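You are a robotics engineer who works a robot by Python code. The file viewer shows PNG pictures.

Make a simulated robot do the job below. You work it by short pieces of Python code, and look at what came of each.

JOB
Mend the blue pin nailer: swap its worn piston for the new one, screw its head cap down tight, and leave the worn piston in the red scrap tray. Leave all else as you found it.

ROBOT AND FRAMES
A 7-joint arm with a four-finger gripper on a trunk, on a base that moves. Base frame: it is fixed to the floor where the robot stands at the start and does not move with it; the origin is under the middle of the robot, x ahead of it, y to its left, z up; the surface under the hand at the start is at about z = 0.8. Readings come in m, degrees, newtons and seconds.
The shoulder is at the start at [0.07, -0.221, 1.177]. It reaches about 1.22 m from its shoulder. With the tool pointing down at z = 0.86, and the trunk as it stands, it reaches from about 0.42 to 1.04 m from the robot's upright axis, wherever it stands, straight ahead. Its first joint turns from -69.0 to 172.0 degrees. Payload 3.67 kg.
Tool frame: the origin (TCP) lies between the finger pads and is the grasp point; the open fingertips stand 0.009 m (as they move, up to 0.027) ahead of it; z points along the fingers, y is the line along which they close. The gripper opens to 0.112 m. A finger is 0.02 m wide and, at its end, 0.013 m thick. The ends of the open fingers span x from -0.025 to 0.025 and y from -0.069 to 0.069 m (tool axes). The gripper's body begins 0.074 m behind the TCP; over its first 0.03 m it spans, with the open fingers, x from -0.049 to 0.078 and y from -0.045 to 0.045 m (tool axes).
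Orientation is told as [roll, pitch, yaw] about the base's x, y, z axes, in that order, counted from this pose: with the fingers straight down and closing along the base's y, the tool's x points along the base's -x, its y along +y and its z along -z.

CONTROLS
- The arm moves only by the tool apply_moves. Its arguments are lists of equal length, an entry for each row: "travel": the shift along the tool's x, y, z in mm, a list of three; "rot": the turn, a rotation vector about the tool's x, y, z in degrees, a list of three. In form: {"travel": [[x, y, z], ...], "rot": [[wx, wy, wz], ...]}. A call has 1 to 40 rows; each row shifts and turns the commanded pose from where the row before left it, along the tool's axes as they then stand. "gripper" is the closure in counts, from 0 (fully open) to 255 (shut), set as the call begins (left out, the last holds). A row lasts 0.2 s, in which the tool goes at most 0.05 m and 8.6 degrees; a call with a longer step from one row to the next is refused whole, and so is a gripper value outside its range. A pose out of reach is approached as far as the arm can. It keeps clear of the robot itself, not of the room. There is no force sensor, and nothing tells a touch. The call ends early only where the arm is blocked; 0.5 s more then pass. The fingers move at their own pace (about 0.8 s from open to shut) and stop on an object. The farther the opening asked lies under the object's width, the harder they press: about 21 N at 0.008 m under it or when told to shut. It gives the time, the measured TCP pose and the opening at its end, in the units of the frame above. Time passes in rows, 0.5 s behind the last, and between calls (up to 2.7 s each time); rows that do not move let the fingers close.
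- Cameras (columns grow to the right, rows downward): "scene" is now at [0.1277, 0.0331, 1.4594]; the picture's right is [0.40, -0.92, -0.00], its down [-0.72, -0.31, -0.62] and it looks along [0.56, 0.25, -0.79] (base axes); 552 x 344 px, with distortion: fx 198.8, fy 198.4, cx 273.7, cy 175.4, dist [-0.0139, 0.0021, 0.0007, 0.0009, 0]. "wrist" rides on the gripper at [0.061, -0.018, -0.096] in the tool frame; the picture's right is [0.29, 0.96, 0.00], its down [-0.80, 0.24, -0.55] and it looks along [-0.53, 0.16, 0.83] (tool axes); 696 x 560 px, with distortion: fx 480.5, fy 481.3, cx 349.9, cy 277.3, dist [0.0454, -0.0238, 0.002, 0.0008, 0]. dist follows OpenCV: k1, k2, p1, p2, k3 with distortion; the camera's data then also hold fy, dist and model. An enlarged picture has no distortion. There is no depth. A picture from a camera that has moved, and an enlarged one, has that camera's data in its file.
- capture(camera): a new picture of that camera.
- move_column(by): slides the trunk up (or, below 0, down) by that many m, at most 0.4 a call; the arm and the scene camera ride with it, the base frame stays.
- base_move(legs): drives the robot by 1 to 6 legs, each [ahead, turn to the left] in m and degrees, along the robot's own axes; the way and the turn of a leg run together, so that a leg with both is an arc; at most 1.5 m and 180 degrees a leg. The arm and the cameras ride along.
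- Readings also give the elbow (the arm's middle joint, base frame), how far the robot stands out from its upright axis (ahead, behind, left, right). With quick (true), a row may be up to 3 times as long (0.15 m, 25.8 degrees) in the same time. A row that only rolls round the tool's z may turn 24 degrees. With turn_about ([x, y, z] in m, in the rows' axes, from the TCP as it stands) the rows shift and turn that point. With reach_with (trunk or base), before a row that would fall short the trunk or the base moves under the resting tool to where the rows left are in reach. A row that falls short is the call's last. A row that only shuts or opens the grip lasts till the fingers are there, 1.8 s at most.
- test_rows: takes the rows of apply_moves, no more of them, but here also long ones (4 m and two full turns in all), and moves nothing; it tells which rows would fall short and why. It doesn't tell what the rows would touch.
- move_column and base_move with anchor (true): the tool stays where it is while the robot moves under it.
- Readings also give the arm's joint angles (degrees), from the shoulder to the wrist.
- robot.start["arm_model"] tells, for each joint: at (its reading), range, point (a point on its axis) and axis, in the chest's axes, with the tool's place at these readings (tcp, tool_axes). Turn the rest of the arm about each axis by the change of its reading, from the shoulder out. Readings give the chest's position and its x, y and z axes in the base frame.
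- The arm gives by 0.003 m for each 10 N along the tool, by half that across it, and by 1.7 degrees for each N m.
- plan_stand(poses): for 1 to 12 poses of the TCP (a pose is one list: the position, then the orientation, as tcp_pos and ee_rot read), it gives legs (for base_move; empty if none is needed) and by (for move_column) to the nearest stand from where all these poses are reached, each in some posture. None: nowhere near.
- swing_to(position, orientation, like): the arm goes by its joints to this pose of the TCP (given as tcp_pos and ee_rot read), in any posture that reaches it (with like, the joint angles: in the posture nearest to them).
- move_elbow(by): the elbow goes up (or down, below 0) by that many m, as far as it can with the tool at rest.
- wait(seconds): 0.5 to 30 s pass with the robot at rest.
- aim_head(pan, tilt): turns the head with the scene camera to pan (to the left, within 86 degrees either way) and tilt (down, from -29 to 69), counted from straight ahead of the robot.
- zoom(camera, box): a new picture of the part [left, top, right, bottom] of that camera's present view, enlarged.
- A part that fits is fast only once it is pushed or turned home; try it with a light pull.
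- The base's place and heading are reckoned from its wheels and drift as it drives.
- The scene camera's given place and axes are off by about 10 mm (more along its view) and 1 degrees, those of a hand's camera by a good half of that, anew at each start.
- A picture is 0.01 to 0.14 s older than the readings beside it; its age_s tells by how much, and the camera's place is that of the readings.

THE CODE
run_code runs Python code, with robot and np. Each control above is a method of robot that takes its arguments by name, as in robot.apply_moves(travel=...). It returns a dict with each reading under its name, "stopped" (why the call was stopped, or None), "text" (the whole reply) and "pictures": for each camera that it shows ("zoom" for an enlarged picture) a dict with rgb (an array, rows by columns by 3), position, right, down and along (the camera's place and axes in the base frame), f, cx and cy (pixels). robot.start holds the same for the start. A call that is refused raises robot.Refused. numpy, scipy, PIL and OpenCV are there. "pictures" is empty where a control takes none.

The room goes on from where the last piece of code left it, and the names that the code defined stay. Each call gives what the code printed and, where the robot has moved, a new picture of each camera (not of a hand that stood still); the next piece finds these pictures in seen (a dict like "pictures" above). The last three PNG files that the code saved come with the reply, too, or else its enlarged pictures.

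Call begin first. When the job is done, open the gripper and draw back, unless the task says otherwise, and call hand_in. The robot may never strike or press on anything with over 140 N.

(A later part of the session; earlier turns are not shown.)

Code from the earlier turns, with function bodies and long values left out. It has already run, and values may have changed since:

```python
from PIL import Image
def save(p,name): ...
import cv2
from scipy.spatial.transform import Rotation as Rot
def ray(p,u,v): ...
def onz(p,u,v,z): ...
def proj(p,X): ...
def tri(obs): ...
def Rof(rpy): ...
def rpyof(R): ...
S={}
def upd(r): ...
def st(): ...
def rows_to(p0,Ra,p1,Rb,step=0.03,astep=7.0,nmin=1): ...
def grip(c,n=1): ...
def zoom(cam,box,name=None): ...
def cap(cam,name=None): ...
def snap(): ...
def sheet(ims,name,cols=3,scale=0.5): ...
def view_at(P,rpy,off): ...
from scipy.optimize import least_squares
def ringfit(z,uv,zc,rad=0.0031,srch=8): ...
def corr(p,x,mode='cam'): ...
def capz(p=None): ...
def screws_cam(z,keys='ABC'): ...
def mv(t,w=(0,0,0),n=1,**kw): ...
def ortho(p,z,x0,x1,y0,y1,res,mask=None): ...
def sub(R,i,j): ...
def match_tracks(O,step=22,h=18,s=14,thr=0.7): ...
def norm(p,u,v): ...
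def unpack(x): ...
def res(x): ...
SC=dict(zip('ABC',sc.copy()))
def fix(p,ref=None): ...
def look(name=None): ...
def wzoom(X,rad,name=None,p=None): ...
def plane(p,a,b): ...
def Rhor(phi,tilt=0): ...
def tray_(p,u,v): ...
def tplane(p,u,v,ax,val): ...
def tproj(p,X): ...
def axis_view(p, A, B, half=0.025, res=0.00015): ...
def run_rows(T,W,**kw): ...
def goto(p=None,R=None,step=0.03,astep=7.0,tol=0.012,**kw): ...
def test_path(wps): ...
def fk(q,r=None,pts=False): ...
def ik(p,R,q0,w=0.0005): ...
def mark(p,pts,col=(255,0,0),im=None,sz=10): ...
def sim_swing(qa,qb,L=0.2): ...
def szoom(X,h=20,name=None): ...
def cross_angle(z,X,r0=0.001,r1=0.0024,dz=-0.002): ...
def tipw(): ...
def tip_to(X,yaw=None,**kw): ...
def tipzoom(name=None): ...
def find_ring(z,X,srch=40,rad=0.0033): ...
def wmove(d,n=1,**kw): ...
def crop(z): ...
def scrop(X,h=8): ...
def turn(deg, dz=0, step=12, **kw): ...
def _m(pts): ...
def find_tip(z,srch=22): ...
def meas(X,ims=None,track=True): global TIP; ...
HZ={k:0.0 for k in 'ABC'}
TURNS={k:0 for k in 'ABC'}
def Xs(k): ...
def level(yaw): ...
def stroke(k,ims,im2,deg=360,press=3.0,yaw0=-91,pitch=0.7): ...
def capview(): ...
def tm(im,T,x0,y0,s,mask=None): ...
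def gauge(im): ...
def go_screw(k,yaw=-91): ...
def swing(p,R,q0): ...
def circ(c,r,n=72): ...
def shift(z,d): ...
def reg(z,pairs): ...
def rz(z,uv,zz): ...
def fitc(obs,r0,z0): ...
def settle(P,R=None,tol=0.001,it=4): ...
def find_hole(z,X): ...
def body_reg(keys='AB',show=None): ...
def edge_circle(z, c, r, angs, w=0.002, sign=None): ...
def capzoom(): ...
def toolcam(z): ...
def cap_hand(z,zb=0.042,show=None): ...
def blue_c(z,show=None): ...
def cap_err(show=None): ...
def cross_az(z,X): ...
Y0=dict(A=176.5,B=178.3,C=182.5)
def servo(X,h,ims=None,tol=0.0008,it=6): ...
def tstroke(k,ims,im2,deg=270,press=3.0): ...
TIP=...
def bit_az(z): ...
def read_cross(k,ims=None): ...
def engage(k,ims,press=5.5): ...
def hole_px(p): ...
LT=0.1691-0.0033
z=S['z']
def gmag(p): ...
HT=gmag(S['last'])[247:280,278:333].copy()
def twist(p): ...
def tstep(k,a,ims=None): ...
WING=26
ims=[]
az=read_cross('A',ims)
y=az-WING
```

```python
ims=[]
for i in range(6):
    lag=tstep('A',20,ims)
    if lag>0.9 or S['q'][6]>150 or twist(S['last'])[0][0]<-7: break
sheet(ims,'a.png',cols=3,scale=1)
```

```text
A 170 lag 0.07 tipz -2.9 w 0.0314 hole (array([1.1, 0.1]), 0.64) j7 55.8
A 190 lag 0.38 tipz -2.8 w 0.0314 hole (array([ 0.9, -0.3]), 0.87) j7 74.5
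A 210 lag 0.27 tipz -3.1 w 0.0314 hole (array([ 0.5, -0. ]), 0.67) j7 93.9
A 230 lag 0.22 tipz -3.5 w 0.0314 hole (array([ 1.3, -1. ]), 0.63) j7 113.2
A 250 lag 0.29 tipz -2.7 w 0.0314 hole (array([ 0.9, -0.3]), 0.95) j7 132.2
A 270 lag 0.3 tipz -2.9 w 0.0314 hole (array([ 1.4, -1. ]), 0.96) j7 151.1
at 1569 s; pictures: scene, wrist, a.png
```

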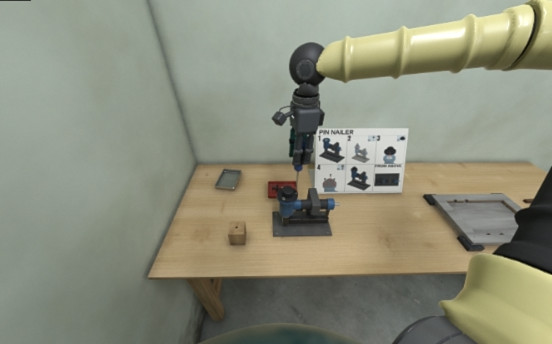

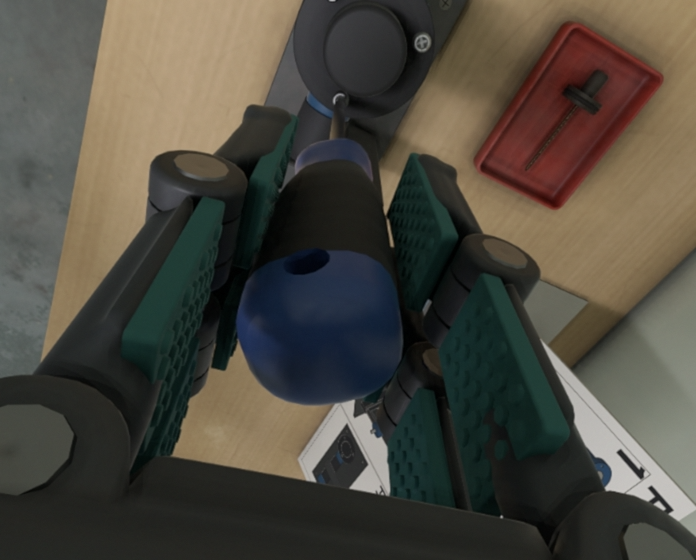

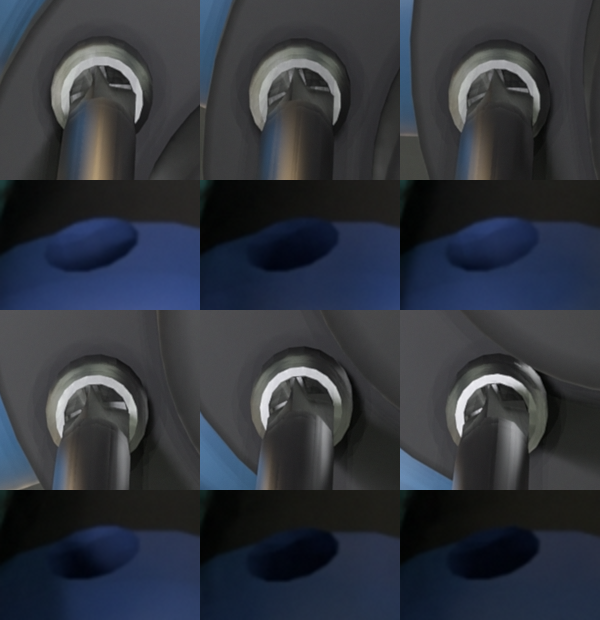

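```python
def disengage(back):
    turn(3,step=3); wmove([0,0,0.024],n=6); look(); turn(back,step=8.5); look()
def reengage(k,ims,press=4,y0=205):
    az=read_cross(k,ims); y=az-WING; Y0[k]=y+90*round((y0-y)/90); print('cross',round(az,1),'yaw',round(Y0[k],1)); engage(k,ims,press=press); return az
HZ['A']=0; disengage(267); ims=[]; reengage('A',ims)
for i in range(13):
    lag=tstep('A',20,ims)
    if lag>0.9 or S['q'][6]>150 or twist(S['last'])[0][0]<-5: break
sheet(ims,'a.png',cols=5,scale=1)
```

```text
servo [-0.3, -1.2, -18.2] 1 [1.99 0.52] TIP [-0.2  0.7]
cross -41.1 yaw 202.9
  servo [-0.3, -0.4, -2.9] 2 [1.31 0.55] TIP [-0.2  0.6]
 seat [0.7 0.  3.2] [1.79 0.57]
 pressed [0.7 0.  3.4] [1.75 0.56]
A 20 lag -0.0 tipz -3.3 w 0.0314 hole (array([0.6, 0.6]), 0.95) j7 -96.5
A 40 lag 0.35 tipz -1.9 w 0.0314 hole (array([0.8, 0.9]), 0.98) j7 -77.2
A 60 lag 0.38 tipz -3.8 w 0.0314 hole (array([0.7, 1.1]), 0.97) j7 -57.6
A 80 lag 0.13 tipz -2.3 w 0.0314 hole (array([1.1, 0.2]), 0.95) j7 -37.8
A 100 lag 0.67 tipz -3.4 w 0.0314 hole (array([2. , 0.3]), 0.84) j7 -18.6
A 120 lag 0.27 tipz -3.3 w 0.0314 hole (array([1.5, 0.9]), 0.77) j7 1.5
A 140 lag 0.33 tipz -3.0 w 0.0314 hole (array([1.4, 1.3]), 0.83) j7 20.7
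A 160 lag 0.54 tipz -3.0 w 0.0314 hole (array([1.3, 2.2]), 0.77) j7 40.0
A 180 lag 0.4 tipz -4.1 w 0.0314 hole (array([1.1, 2.3]), 0.61) j7 59.7
A 200 lag 0.5 tipz -3.5 w 0.0316 hole (array([-1.7,  2.9]), 0.83) j7 78.7
A 220 lag 1.07 tipz -3.8 w 0.0311 hole (array([-19.7,  -2.6]), 0.29) j7 97.6
at 1608 s; pictures: scene, wrist, a.png
```

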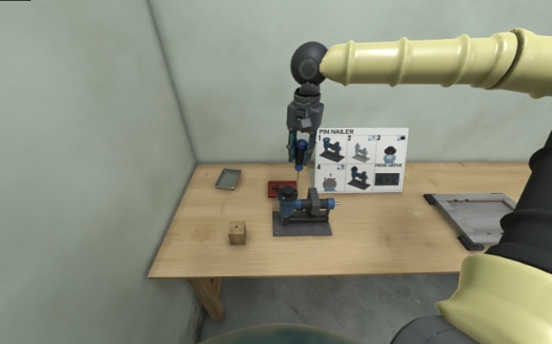

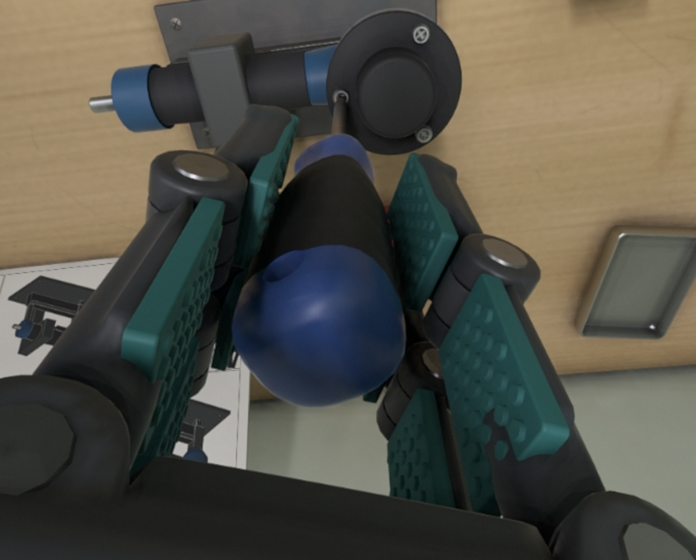

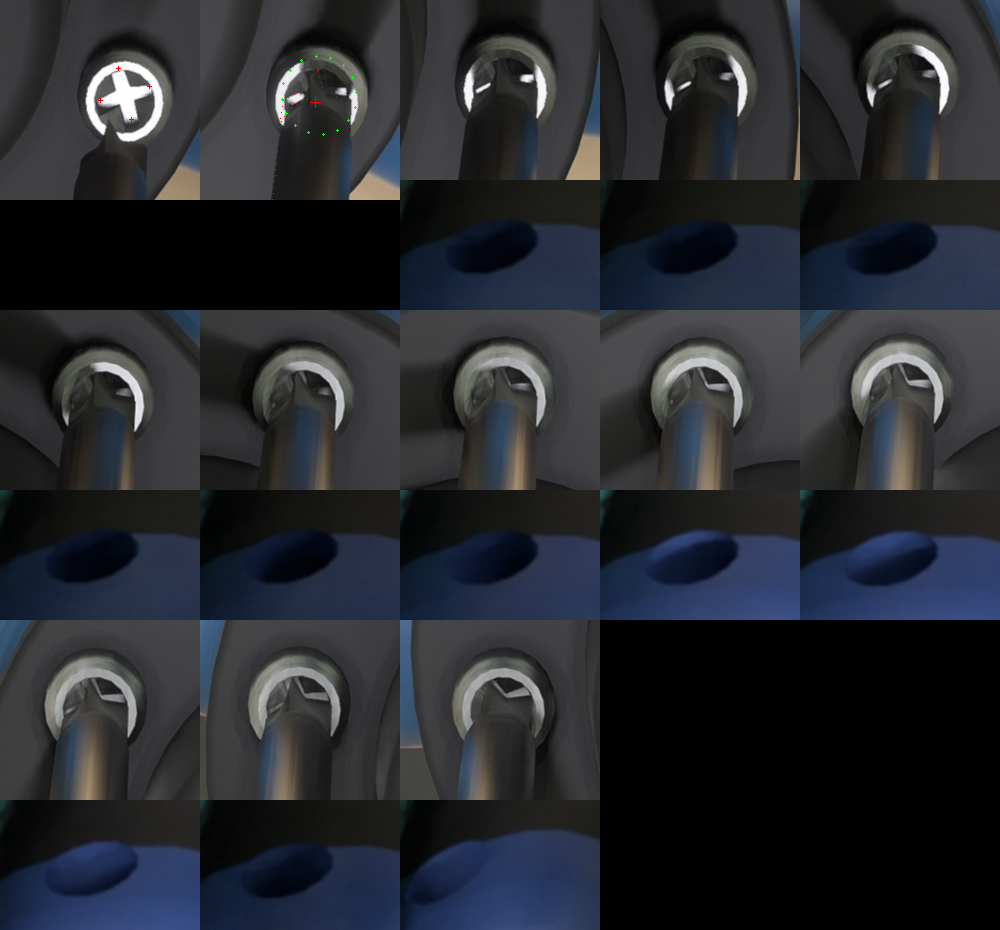

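```python
ims=[]; tstep('A',10,ims); P1=S['last']
turn(3,step=3); wmove([0,0,0.024],n=6); look(); print(S['w'])
turn(210,step=8.5); z=tipzoom(); print(rpyof(S['R']))
sheet([ims[0],z['rgb'][130:440,200:520]],'a.png',cols=2,scale=1.5)
```

```text
A 230 lag 1.04 tipz -4.0 w 0.0309 hole (array([11.2, 17.9]), 0.4) j7 107.5
0.0309
[  -0.2692   -0.2522 -174.2786]
at 1618 s; pictures: scene, wrist, a.png
```

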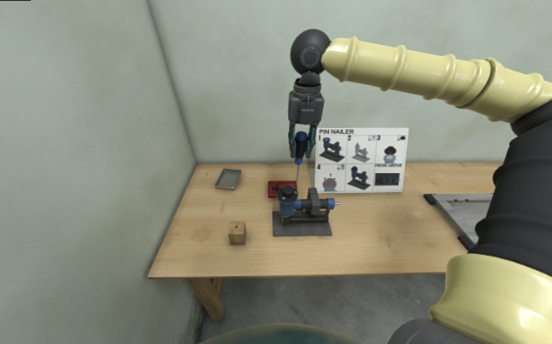

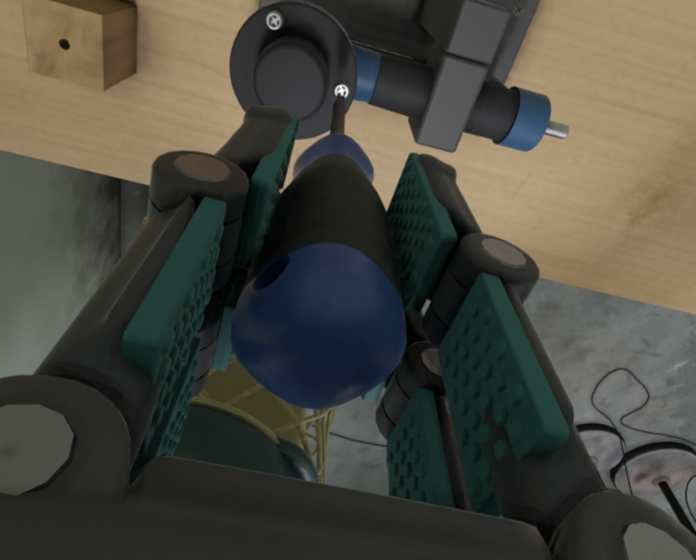

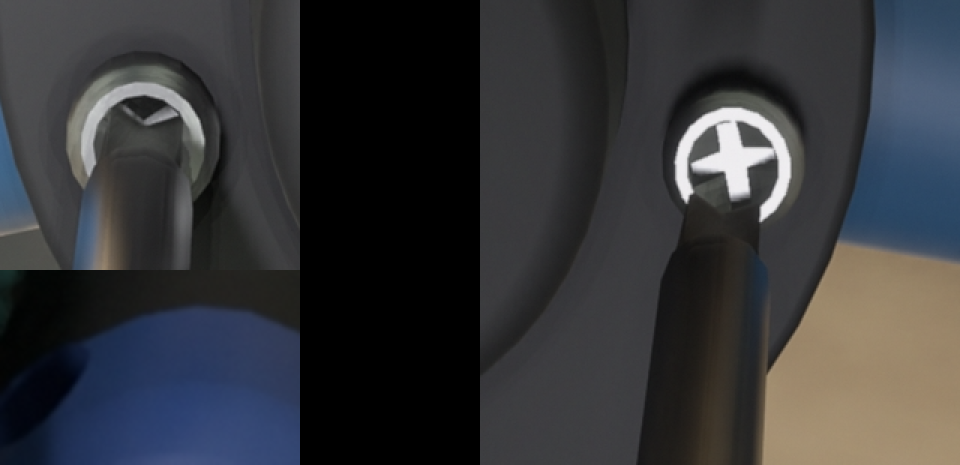

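```python
azA=cross_az(z,onz(z,*find_ring(z,SC['A'])[0],SC['A'][2])); print('A cross',azA)
wmove([0,0,0.03],n=3); tip_to([0.76,0.44,1.04],190); z=tipzoom(); t=tproj(z,TIP)[0]; print(t)
im=cv2.resize(z['rgb'][230:340,305:415],None,fx=8,fy=8,interpolation=cv2.INTER_CUBIC); im=np.clip(im*1.3,0,255).astype(np.uint8)
for x in range(0,110,10):
    for y in range(0,110,10): cv2.circle(im,(x*8+4,y*8+4),2,(255,0,0),-1)
Image.fromarray(im).save('a.png'); ZT45=z
```

```text
A cross 33.33099004514623
[365.1787 272.7236]
at 1621 s; pictures: scene, wrist, a.png
```

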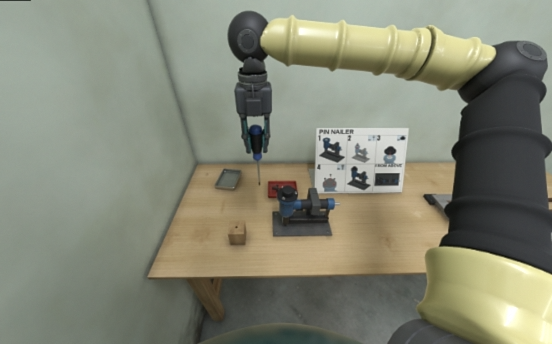

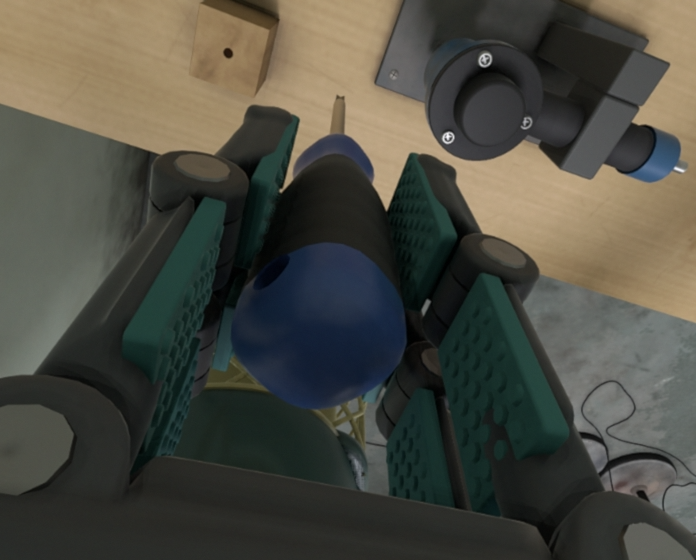

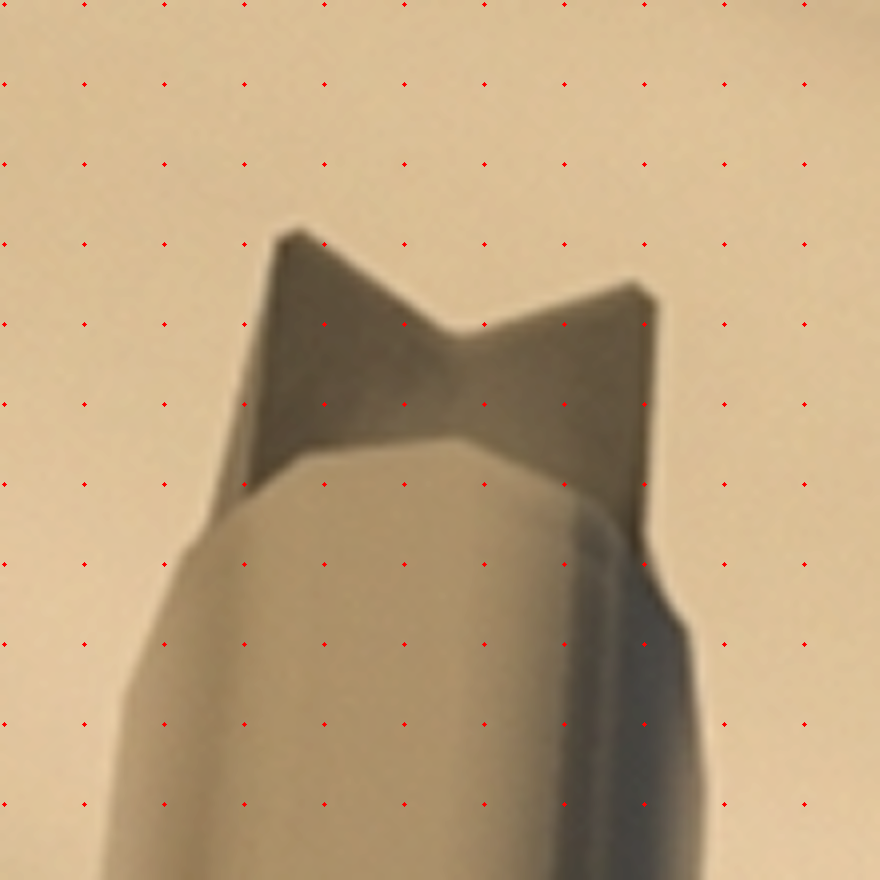

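```python
def _m(pts): return (np.array(pts,float)-4)/8+[305,230]
TREF=np.array([359.8,276.4])
polys=[_m([(208,525),(275,240),(300,228),(460,335),(635,282),(657,302),(645,540),(690,630),(707,790)]),_m([(208,525),(183,555),(124,700),(103,875),(60,1400)]),_m([(245,497),(302,456),(458,439),(595,500)]),_m([(707,790),(670,1400)])]
EP=[];EN=[];EW=[]
for pl_,w_ in zip(polys,[1,0.8,1.2,0.6]):
    for a,b in zip(pl_[:-1],pl_[1:]):
        L=np.linalg.norm(b-a); t=(b-a)/L
        for s in np.arange(0.75,L,1.5): EP.append(a+t*s-TREF); EN.append([-t[1],t[0]]); EW.append(w_)
EP,EN,EW=map(np.array,(EP,EN,EW)); WING=52.4; LT=0.1650
uv,s=find_tip(ZT45); TIP=tplane(ZT45,*uv,2,LT); print(uv,s,TIP)
HT=gmag(S['last'])[250:295,248:295].copy()
def twist(p):
    d,m=tm(gmag(p),HT,248,250,22); return np.round(d,1),round(float(m),2)
ims=[]; go_screw('C',200); reengage('C',ims,y0=215)
for i in range(9):
    lag=tstep('C',30,ims)
    if lag>0.9 or S['q'][6]>140: break
sheet(ims,'a.png',cols=6,scale=1)
```

```text
[359.1787 276.7236] 0.894878433864634 [0.0001 0.0004 0.165 ]
  servo [-0.6, -0.4, -16.6] 2 [1.84 0.79] TIP [0.1 0.5]
cross -39.8 yaw 177.8
  servo [0.4, 0.3, -3.6] 5 [1.42 0.69] TIP [0.1 0.5]
 seat [-0.3 -0.3  0.8] [1.68 0.69]
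 pressed [0.8 0.  3.6] [1.62 0.7 ]
C 30 lag -0.24 tipz -3.3 w 0.0309 hole (array([ 0.1, -1. ]), 0.95) j7 -61.4
C 60 lag 0.08 tipz -2.6 w 0.0309 hole (array([0.3, 0.3]), 0.92) j7 -32.0
C 90 lag -0.11 tipz -3.0 w 0.0309 hole (array([ 0.9, -0.1]), 0.81) j7 -2.9
C 120 lag -0.33 tipz -3.5 w 0.0309 hole (array([0. , 0.9]), 0.72) j7 26.5
C 150 lag -0.39 tipz -3.4 w 0.0309 hole (array([-0.2, -0.3]), 0.67) j7 56.0
C 180 lag -0.12 tipz -3.1 w 0.0309 hole (array([-0.9, -0. ]), 0.56) j7 84.7
C 210 lag -0.13 tipz -3.0 w 0.0309 hole (array([ 1.4, -2.5]), 0.7) j7 112.9
C 240 lag -0.02 tipz -2.5 w 0.0309 hole (array([-0. , -2.1]), 0.9) j7 141.3
at 1657 s; pictures: scene, wrist, a.png
```

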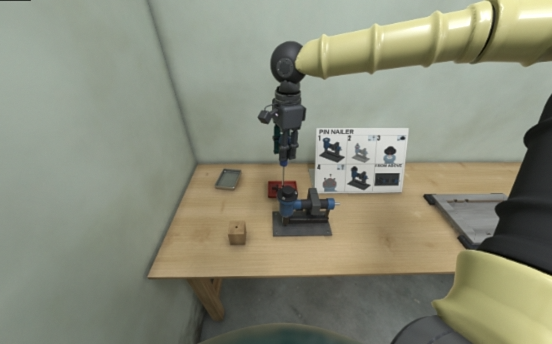

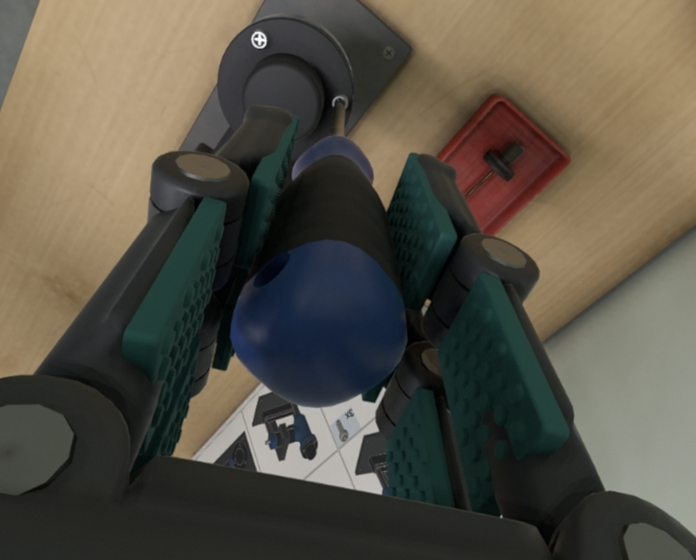

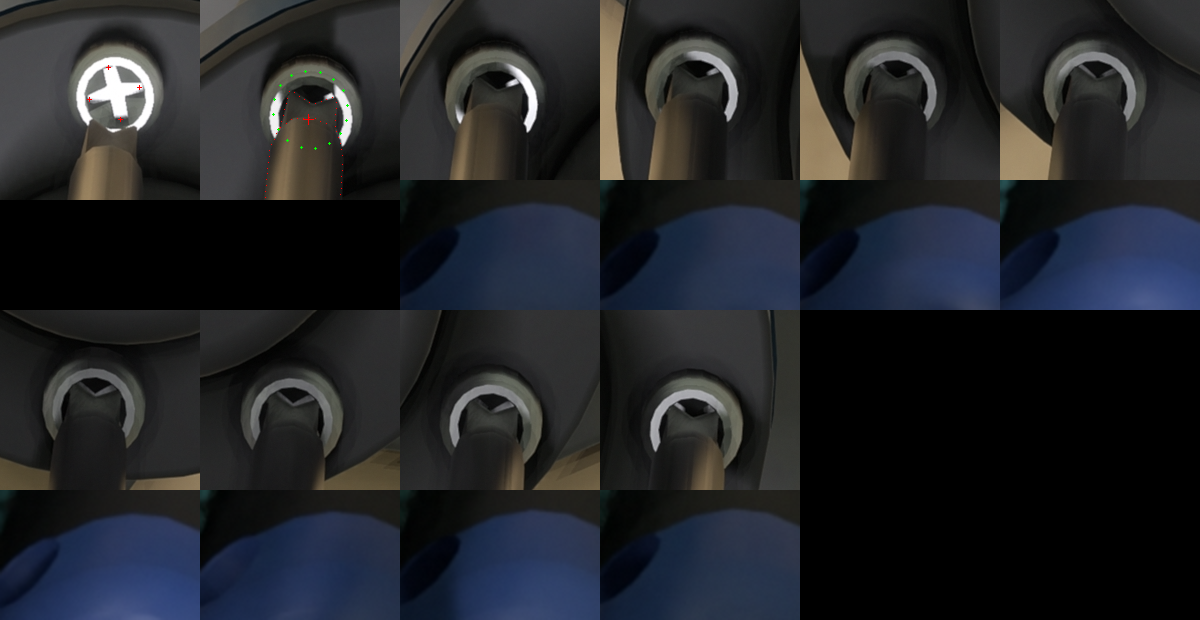

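```python
HZ['C']=0; disengage(267); ims=[]; azC=reengage('C',ims,y0=215); h0=twist(S['last'])[0]
lags=[]
for a in [40,40,40,30,15,12,10,10,10,10,10,10,10,10,10]:
    lag=tstep('C',a,ims); lags.append(lag); h=twist(S['last'])[0]
    if (len(lags)>3 and lag>np.mean(lags[:2])+0.75) or S['q'][6]>160 or np.linalg.norm(h-h0)>7: break
sheet(ims[-10:],'a.png',cols=5,scale=1)
```

```text
servo [0.3, 0.0, -18.4] 2 [1.98 0.8 ] TIP [-1.9  0.7]
cross -3.2 yaw 214.4
  servo [-0.1, 0.2, -4.4] 5 [1.43 0.67] TIP [-1.9  0.7]
 seat [0.8 0.1 3. ] [1.77 0.67]
 pressed [0.9 0.3 4.1] [1.76 0.64]
C 40 lag 0.05 tipz -3.7 w 0.0309 hole (array([ 0.3, -0.6]), 0.94) j7 -87.5
C 80 lag -0.0 tipz -3.8 w 0.0309 hole (array([-0. , -2.3]), 0.92) j7 -48.5
C 120 lag -0.0 tipz -4.2 w 0.0309 hole (array([-0.1, -3.3]), 0.86) j7 -9.3
C 150 lag 0.12 tipz -3.8 w 0.0309 hole (array([ 0.3, -3.9]), 0.65) j7 20.2
C 165 lag -0.1 tipz -3.6 w 0.0309 hole (array([ 1.1, -3.8]), 0.74) j7 35.0
C 177 lag 0.32 tipz -3.2 w 0.0309 hole (array([ 0.2, -2. ]), 0.74) j7 46.6
C 187 lag 0.2 tipz -4.0 w 0.0309 hole (array([ 0.2, -3.2]), 0.67) j7 56.1
C 197 lag 0.37 tipz -3.5 w 0.0309 hole (array([ 0.1, -4. ]), 0.79) j7 65.6
C 207 lag 0.29 tipz -3.8 w 0.0309 hole (array([ 0., -4.]), 0.72) j7 75.4
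C 217 lag 0.39 tipz -3.5 w 0.0309 hole (array([-0.4, -4.1]), 0.53) j7 85.1
C 227 lag 0.72 tipz -4.1 w 0.0309 hole (array([ 2.1, -6.8]), 0.52) j7 94.5
C 237 lag 0.62 tipz -3.9 w 0.0309 hole (array([ 0.9, -6.1]), 0.62) j7 104.3
C 247 lag 0.62 tipz -3.6 w 0.0309 hole (array([ 1., -6.]), 0.65) j7 113.8
C 257 lag 0.73 tipz -4.1 w 0.0309 hole (array([-1. , -5.2]), 0.79) j7 123.6
C 267 lag 1.55 tipz -3.7 w 0.0315 hole (array([-12.9,   8.9]), 0.56) j7 132.0
at 1706 s; pictures: scene, wrist, a.png
```

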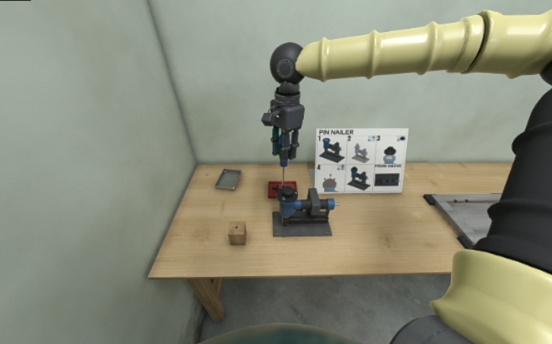

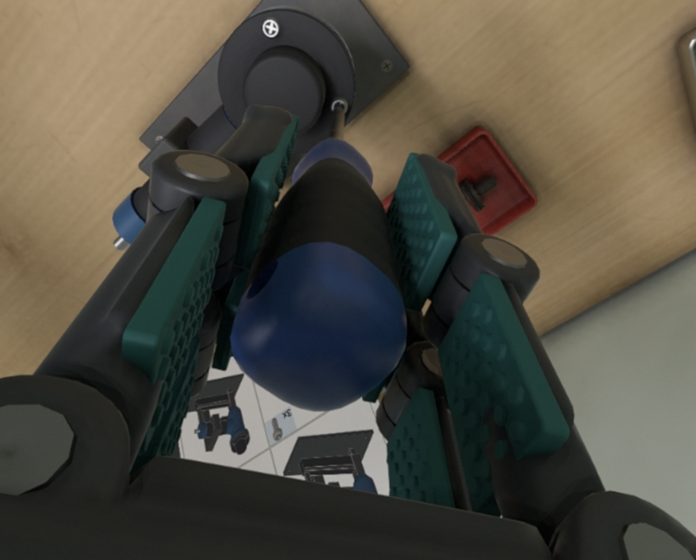

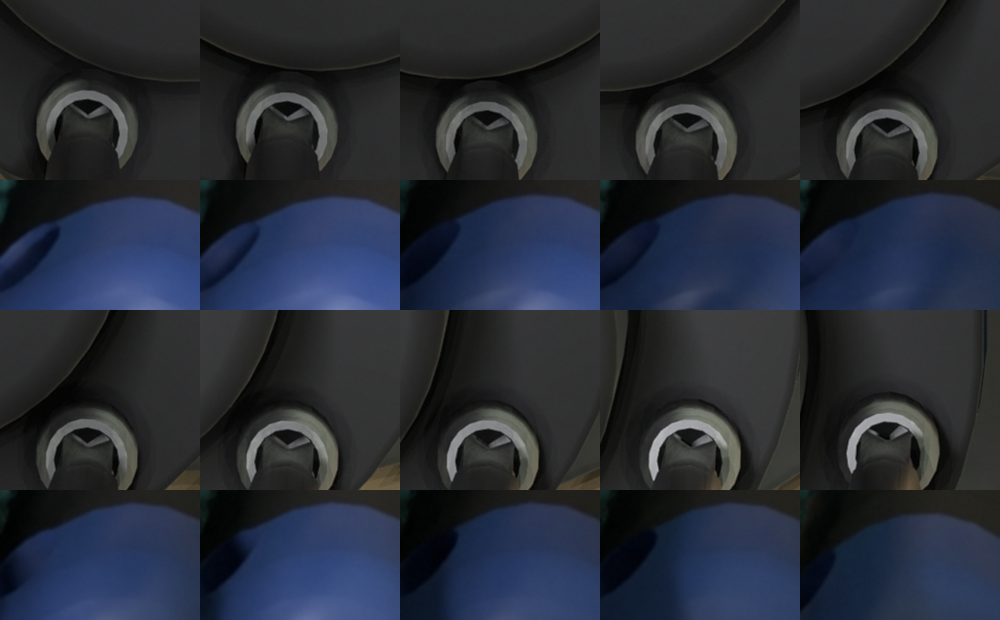

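```python
disengage(200); ims=[]; azC2=read_cross('C',ims); print('C',azC2)
WING=59.5
go_screw('B',150); azB=reengage('B',ims,y0=150); HT=gmag(S['last'])[255:305,238:290].copy()
def twist(p):
    d,m=tm(gmag(p),HT,238,255,22); return np.round(d,1),round(float(m),2)
for a in [6,6,6,6,6,6,6,6,6]:
    lag=tstep('B',a,ims); h=twist(S['last'])[0]
    if lag>1.15 or np.linalg.norm(h)>9: break
sheet(ims,'a.png',cols=5,scale=1)
```

```text
servo [-0.2, 0.2, -17.2] 2 [2.   0.66] TIP [-3.9  0.8]
C 17.434755013834497
  servo [0.1, -0.7, -18.1] 2 [2.   0.66] TIP [-4.   0.9]
cross 38.2 yaw 158.7
  servo [0.2, 0.5, -1.5] 3 [1.5  0.72] TIP [-4.   0.9]
 seat [0.2 0.7 2.1] [1.4  0.63]
 pressed [0.7 0.1 4.3] [1.38 0.63]
B 6 lag 0.03 tipz -4.0 w 0.0315 hole (array([-0. , -0.1]), 0.97) j7 -60.8
B 12 lag 0.66 tipz -4.0 w 0.0315 hole (array([-0.,  0.]), 0.96) j7 -55.6
B 18 lag 0.93 tipz -3.9 w 0.0315 hole (array([-0., -0.]), 0.95) j7 -49.9
B 24 lag 0.09 tipz -4.7 w 0.0299 hole (array([-6.8,  0.2]), 0.68) j7 -43.1
B 30 lag 0.26 tipz -5.0 w 0.0292 hole (array([-10.,   2.]), 0.6) j7 -37.3
at 1736 s; pictures: scene, wrist, a.png
```

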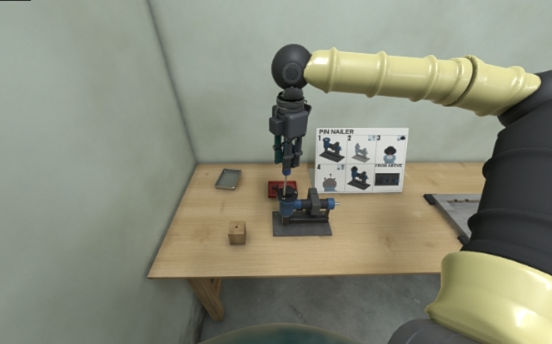

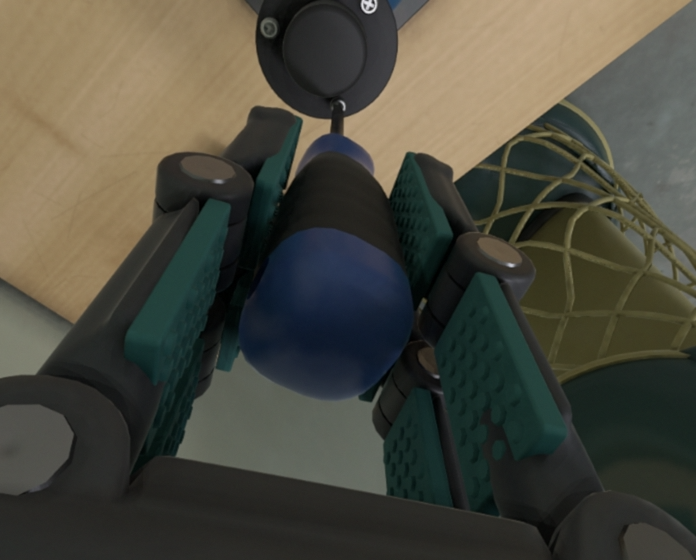

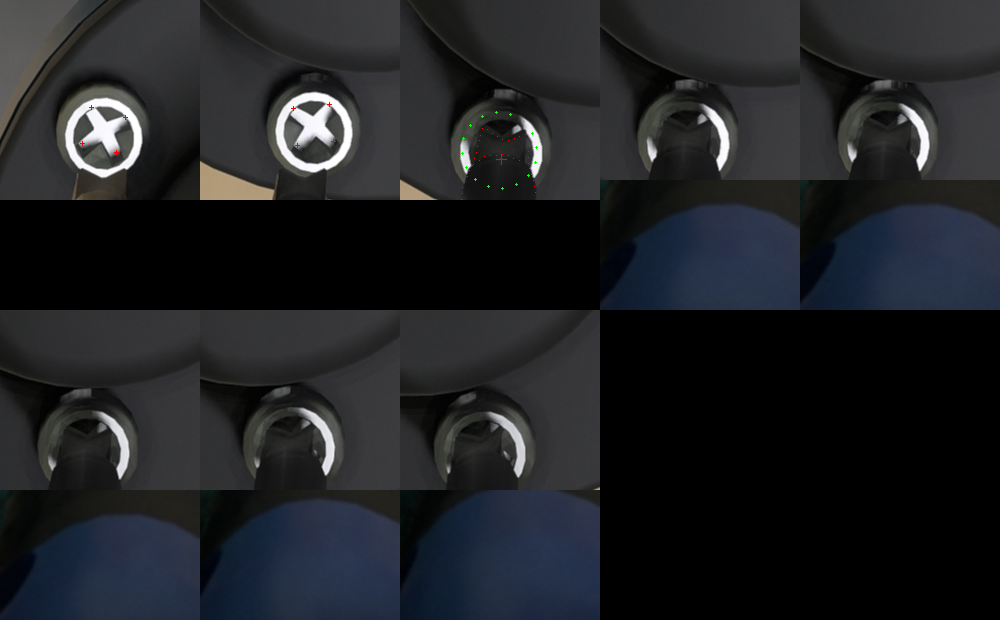

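```python
turn(2,step=2); wmove([0,0,0.026],n=6); z=tipzoom(); st()
uv,s=find_ring(z,SC['B']); X=onz(z,*uv,SC['B'][2]); print('B cross',cross_az(z,X),s)
z2=szoom(S['p']+[0,0,-0.06],32)
sheet([z['rgb'][130:477,200:520],z2['rgb']],'a.png',cols=2,scale=1)
```

```text
t 1738.7 p [0.7624 0.3566 1.1807] rpy [0.2, -0.2, 130.1] w 0.0292 q [126.6  55.5  77.5 122.8 -63.  -94.2 -39.7] stop None
B cross 29.39661293053219 1.9597885808997644
at 1739 s; pictures: scene, wrist, a.png
```

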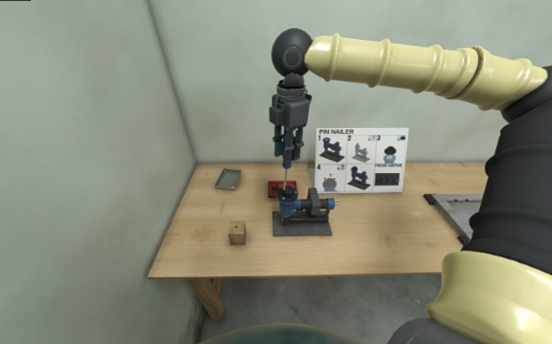

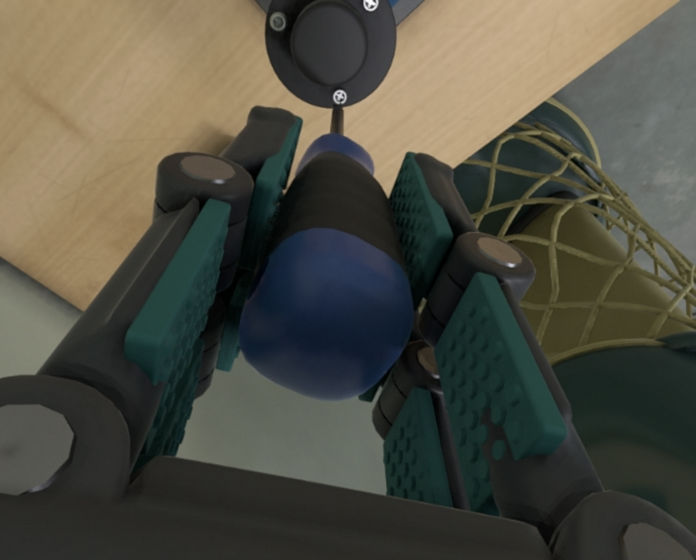

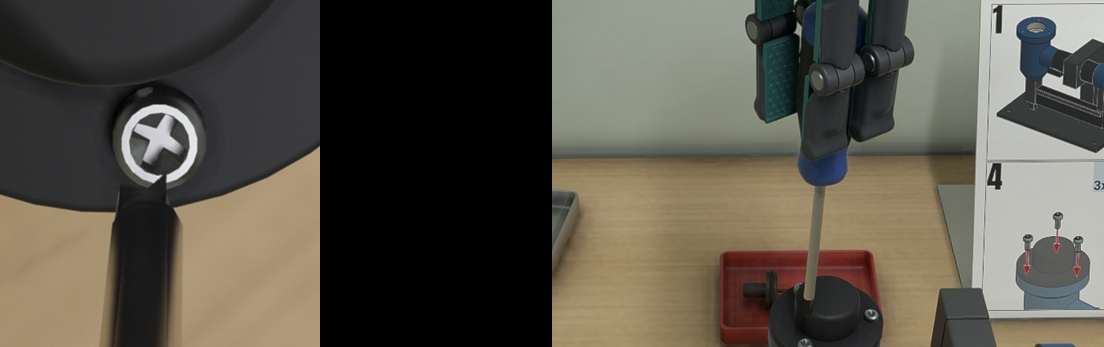

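```python
LT=0.1635; wmove([0,0,0.03],n=3); tip_to([0.72,0.47,1.04],100); z=tipzoom(); p=S['last']
im=cv2.resize(z['rgb'][230:400,270:440],None,fx=3,fy=3,interpolation=cv2.INTER_CUBIC)
z2=szoom(S['p']+[0,0,-0.06],32)
sheet([im,z2['rgb']],'a.png',cols=2,scale=1); print(tproj(z,TIP))
```

```text
[[352.1787 325.7236]]
at 1742 s; pictures: scene, wrist, a.png
```

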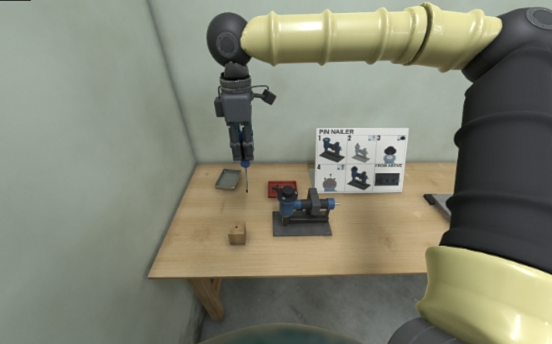

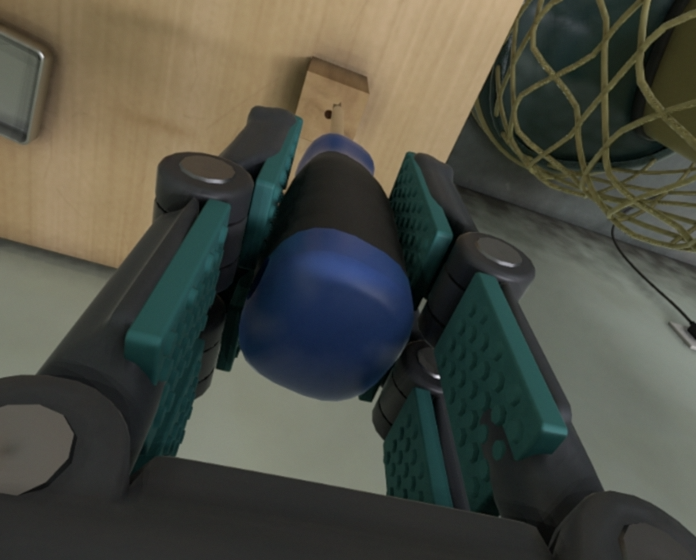

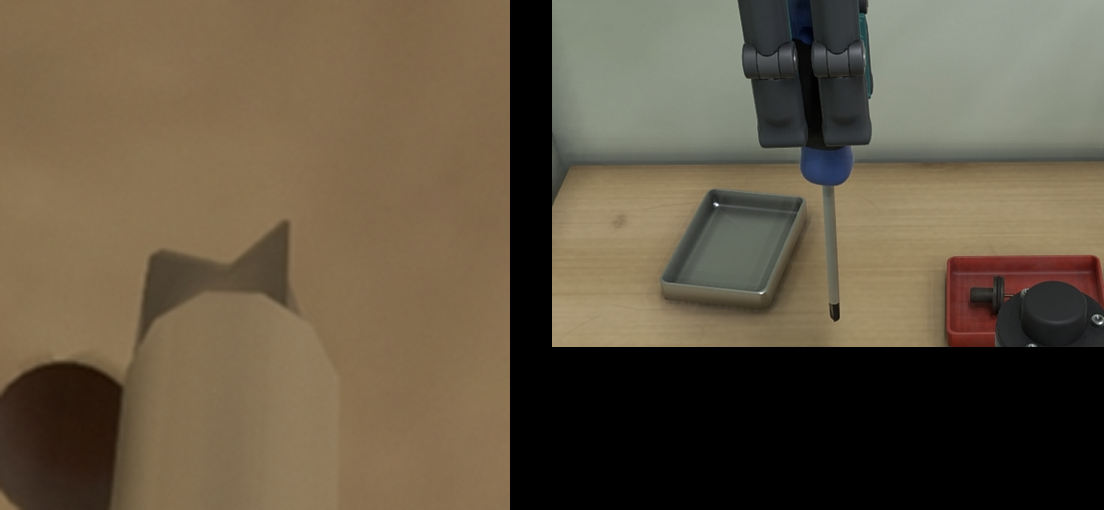

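```python
TIP=tplane(z,349,322,2,LT); print(TIP, tplane(p,329,313,2,LT-0.194))
ims=[]; LE=[]
for yaw in [100,10,-80]:
    tip_to([0.72,0.47,1.04],yaw); look(); zz=szoom(tipw()+[0,0,0.05],16); LE.append(zz); ims.append(zz['rgb'][:,126:426])
sheet(ims,'a.png',cols=3,scale=1)
```

```text
[-0.0036  0.0005  0.1635] [ 0.0081 -0.0008 -0.0305]
at 1750 s; pictures: scene, wrist, a.png
```

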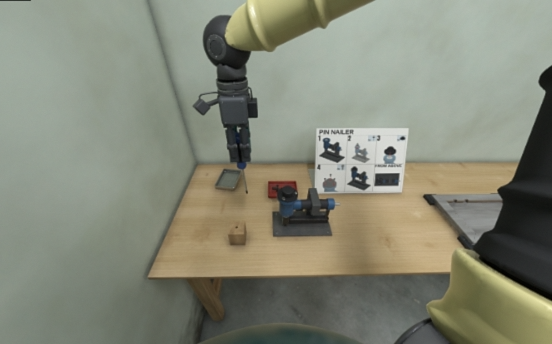

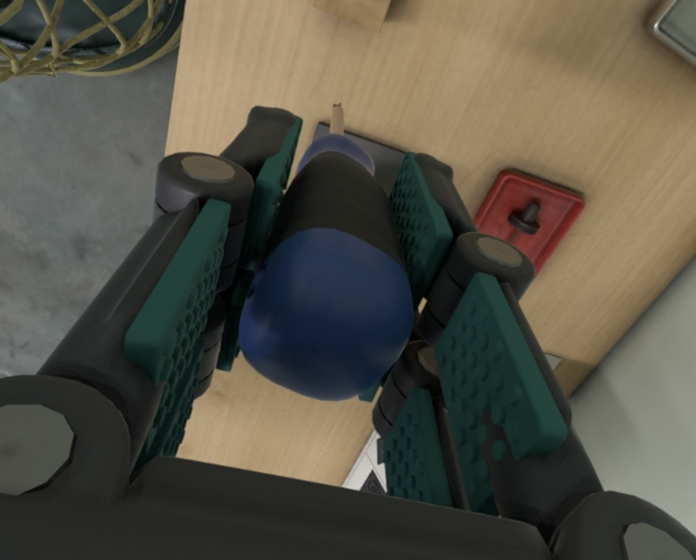

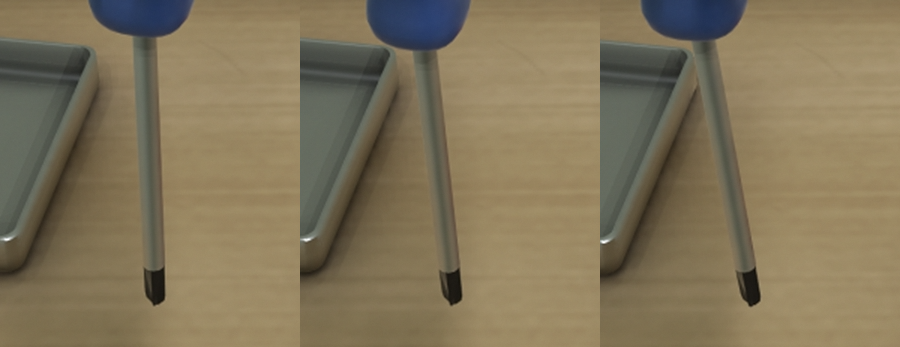

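```python
d=np.array([-0.060,0.007,1]); d/=np.linalg.norm(d)
Rd=Rot.align_vectors([[0,0,1]],[d])[0].as_matrix()   # takes d to z
BY=10; RB=Rof([0,0,BY])@Rd; print(RB@d)
BH=np.array([0.7097,0.520,0.8728])
goto(BH+[0,0,0.16]-RB@TIP,RB); goto(BH+[0,0,0.025]-RB@TIP,RB,step=0.015)
def block_err(ims=None):
    z=tipzoom(); c=proj(z,BH)[0]; g=cv2.GaussianBlur(z['rgb'][...,0].astype(np.float32),(0,0),1.5)
    x0,y0=int(c[0])-90,int(c[1])-90; m=(g[y0:y0+180,x0:x0+180]<0.55*np.median(g[y0:y0+180,x0:x0+180])).astype(np.uint8)
    t=tproj(z,TIP)[0]; cs=max(cv2.findContours(m,cv2.RETR_EXTERNAL,cv2.CHAIN_APPROX_NONE)[0],key=len)[:,0,:]+[x0,y0]
    cs=cs[~((abs(cs[:,0]-t[0])<42)&(cs[:,1]>t[1]-28))]; P=np.array([onz(z,u,v,BH[2]) for u,v in cs[::3]])
    s=least_squares(lambda x:(np.hypot(*(P[:,:2]-x[:2]).T)-x[2])*1000,np.r_[P[:,:2].mean(0),0.004],loss='soft_l1',f_scale=0.1,x_scale=1e-3)
    X=np.r_[s.x[:2],BH[2]]; e=X-(z['tcp']+z['R']@TIP); print('err',np.round(e*1000,1),'r',round(s.x[2]*1000,2))
    if ims is not None: ims.append(mark(z,proj(z,np.vstack([circ(X,s.x[2],12),[X[0]-e[0],X[1]-e[1],X[2]]])),sz=6)[150:450,200:500])
    return e
ims=[]; e=block_err(ims)
for k in range(5):
    wmove([e[0]*0.8,e[1]*0.8,e[2]+0.012],n=3); e=block_err()
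    if np.hypot(*e[:2])<0.0007: break
block_err(ims); st()
sheet(ims+[szoom(BH+[0,0,0.01],10)['rgb'][:300,126:426]],'a.png',cols=3,scale=1)
```

```text
[-0. -0. -1.]
err [  0.6  -0.6 -24.4] r 3.82
err [ -0.7  -1.5 -11.8] r 3.82
err [ -0.6   0.3 -12.4] r 3.8
err [ -0.6   0.3 -12.3] r 3.8
t 1759.1 p [0.7168 0.5201 1.0485] rpy [-0.1, 3.5, 10.2] w 0.0292 q [130.2  30.5  56.8 119.6 -59.4 -66.8  86.2] stop None
at 1759 s; pictures: scene, wrist, a.png
```

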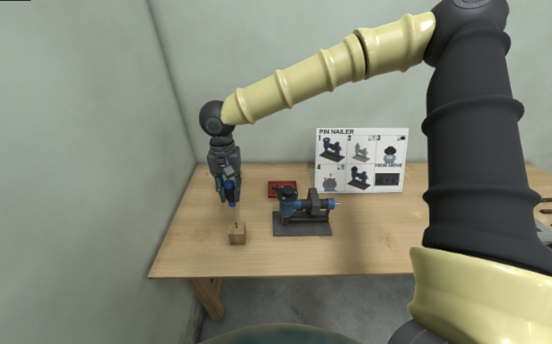

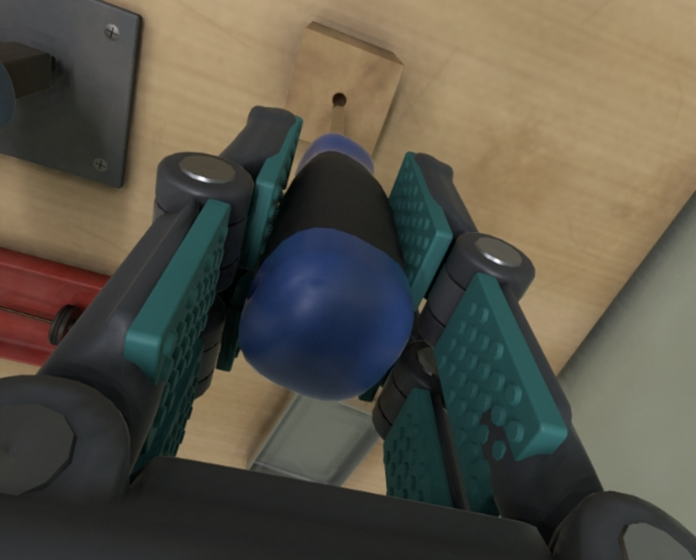

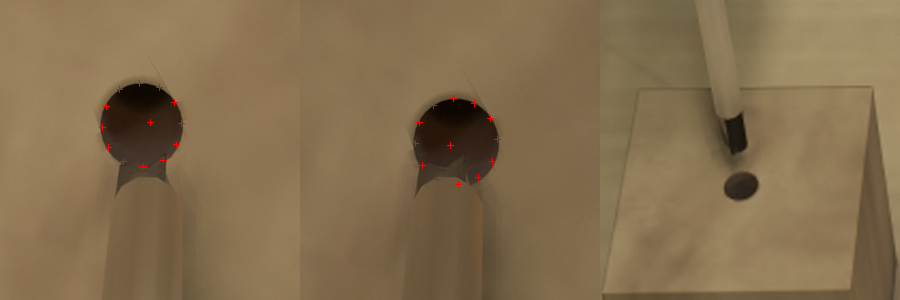

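```python
def bview(): return szoom(BH+[0,0,0.03],24)['rgb'][:,126:426]
wmove([-0.0003,0.0002,-0.022],n=10); look(); ims=[bview()]; print(tipw()-BH)
wmove([0,0,-0.03],n=10); look(); ims.append(bview()); print(tipw()-BH)
wmove([0,0,-0.027],n=10); look(); ims.append(bview()); print(tipw()-BH)
sheet(ims,'a.png',cols=3,scale=1)
```

```text
[-0.0008 -0.0004 -0.0093]
[-0.0016 -0.001  -0.0386]
[-0.0011 -0.001  -0.0663]
at 1768 s; pictures: scene, wrist, a.png
```

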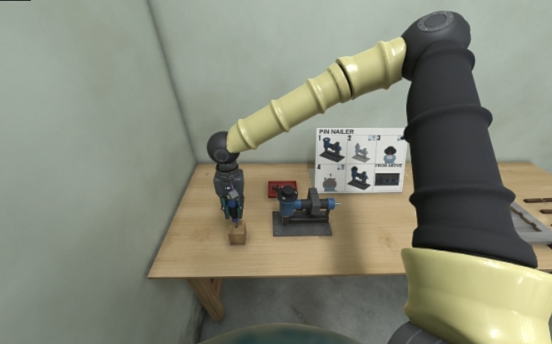

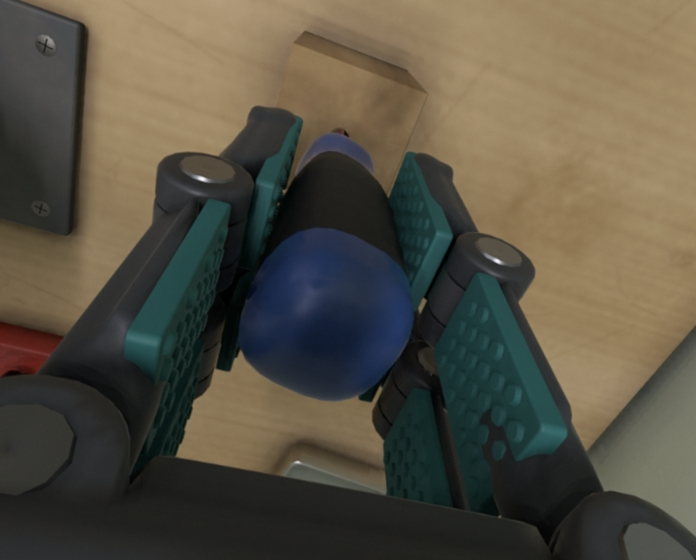

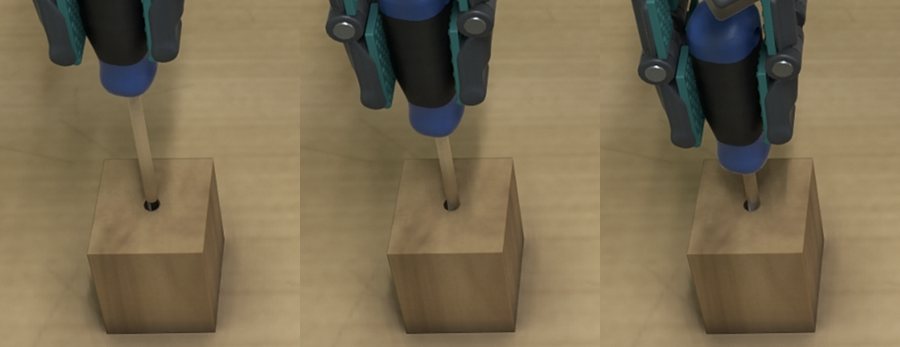

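```python
wmove([0,0,-0.004],n=3); look(); print(tipw()-BH)
grip(172,2); grip(130,2); look()
goto([BH[0],BH[1],0.968],[0,0,35],step=0.005,astep=4); p=look(); st(); a=bview()
def blue_blobs(p):
    f=p['rgb'].astype(float); m=((f[...,2]>f[...,0]*1.5)&(f[...,2]>f[...,1]*1.25)&(f[...,2]>25)).astype(np.uint8); m=cv2.morphologyEx(m,cv2.MORPH_CLOSE,np.ones((7,7)))
    n,lab,stt,cen=cv2.connectedComponentsWithStats(m); return [(stt[i],np.round(cen[i],1)) for i in range(1,n) if stt[i,4]>200]
print(blue_blobs(p)); print('G-old',blue_blobs(P1))
sheet([a],'a.png',cols=1,scale=1)
```

```text
[-0.0004 -0.0014 -0.0685]
t 1773.4 p [0.709  0.5206 0.968 ] rpy [-0.4, 0.2, 34.5] w 0.0542 q [123.9  29.2  55.2 123.1 -72.  -62.   70.2] stop None
[(array([314, 141,  36,  18, 328], dtype=int32), array([332.8, 148.2])), (array([  211,   254,   169,   154, 19204], dtype=int32), array([299.4, 329.5]))]
G-old [(array([300,  53,  26,  54, 928], dtype=int32), array([313.8,  79.7])), (array([ 126,  103,   45,   61, 1673], dtype=int32), array([146.3, 133.4])), (array([320, 136,  44,  25, 548], dtype=int32), array([342.4, 146.3])), (array([  229,   242,   178,   159, 20425], dtype=int32), array([322.1, 323.7]))]
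at 1773 s; pictures: scene, wrist, a.png
```

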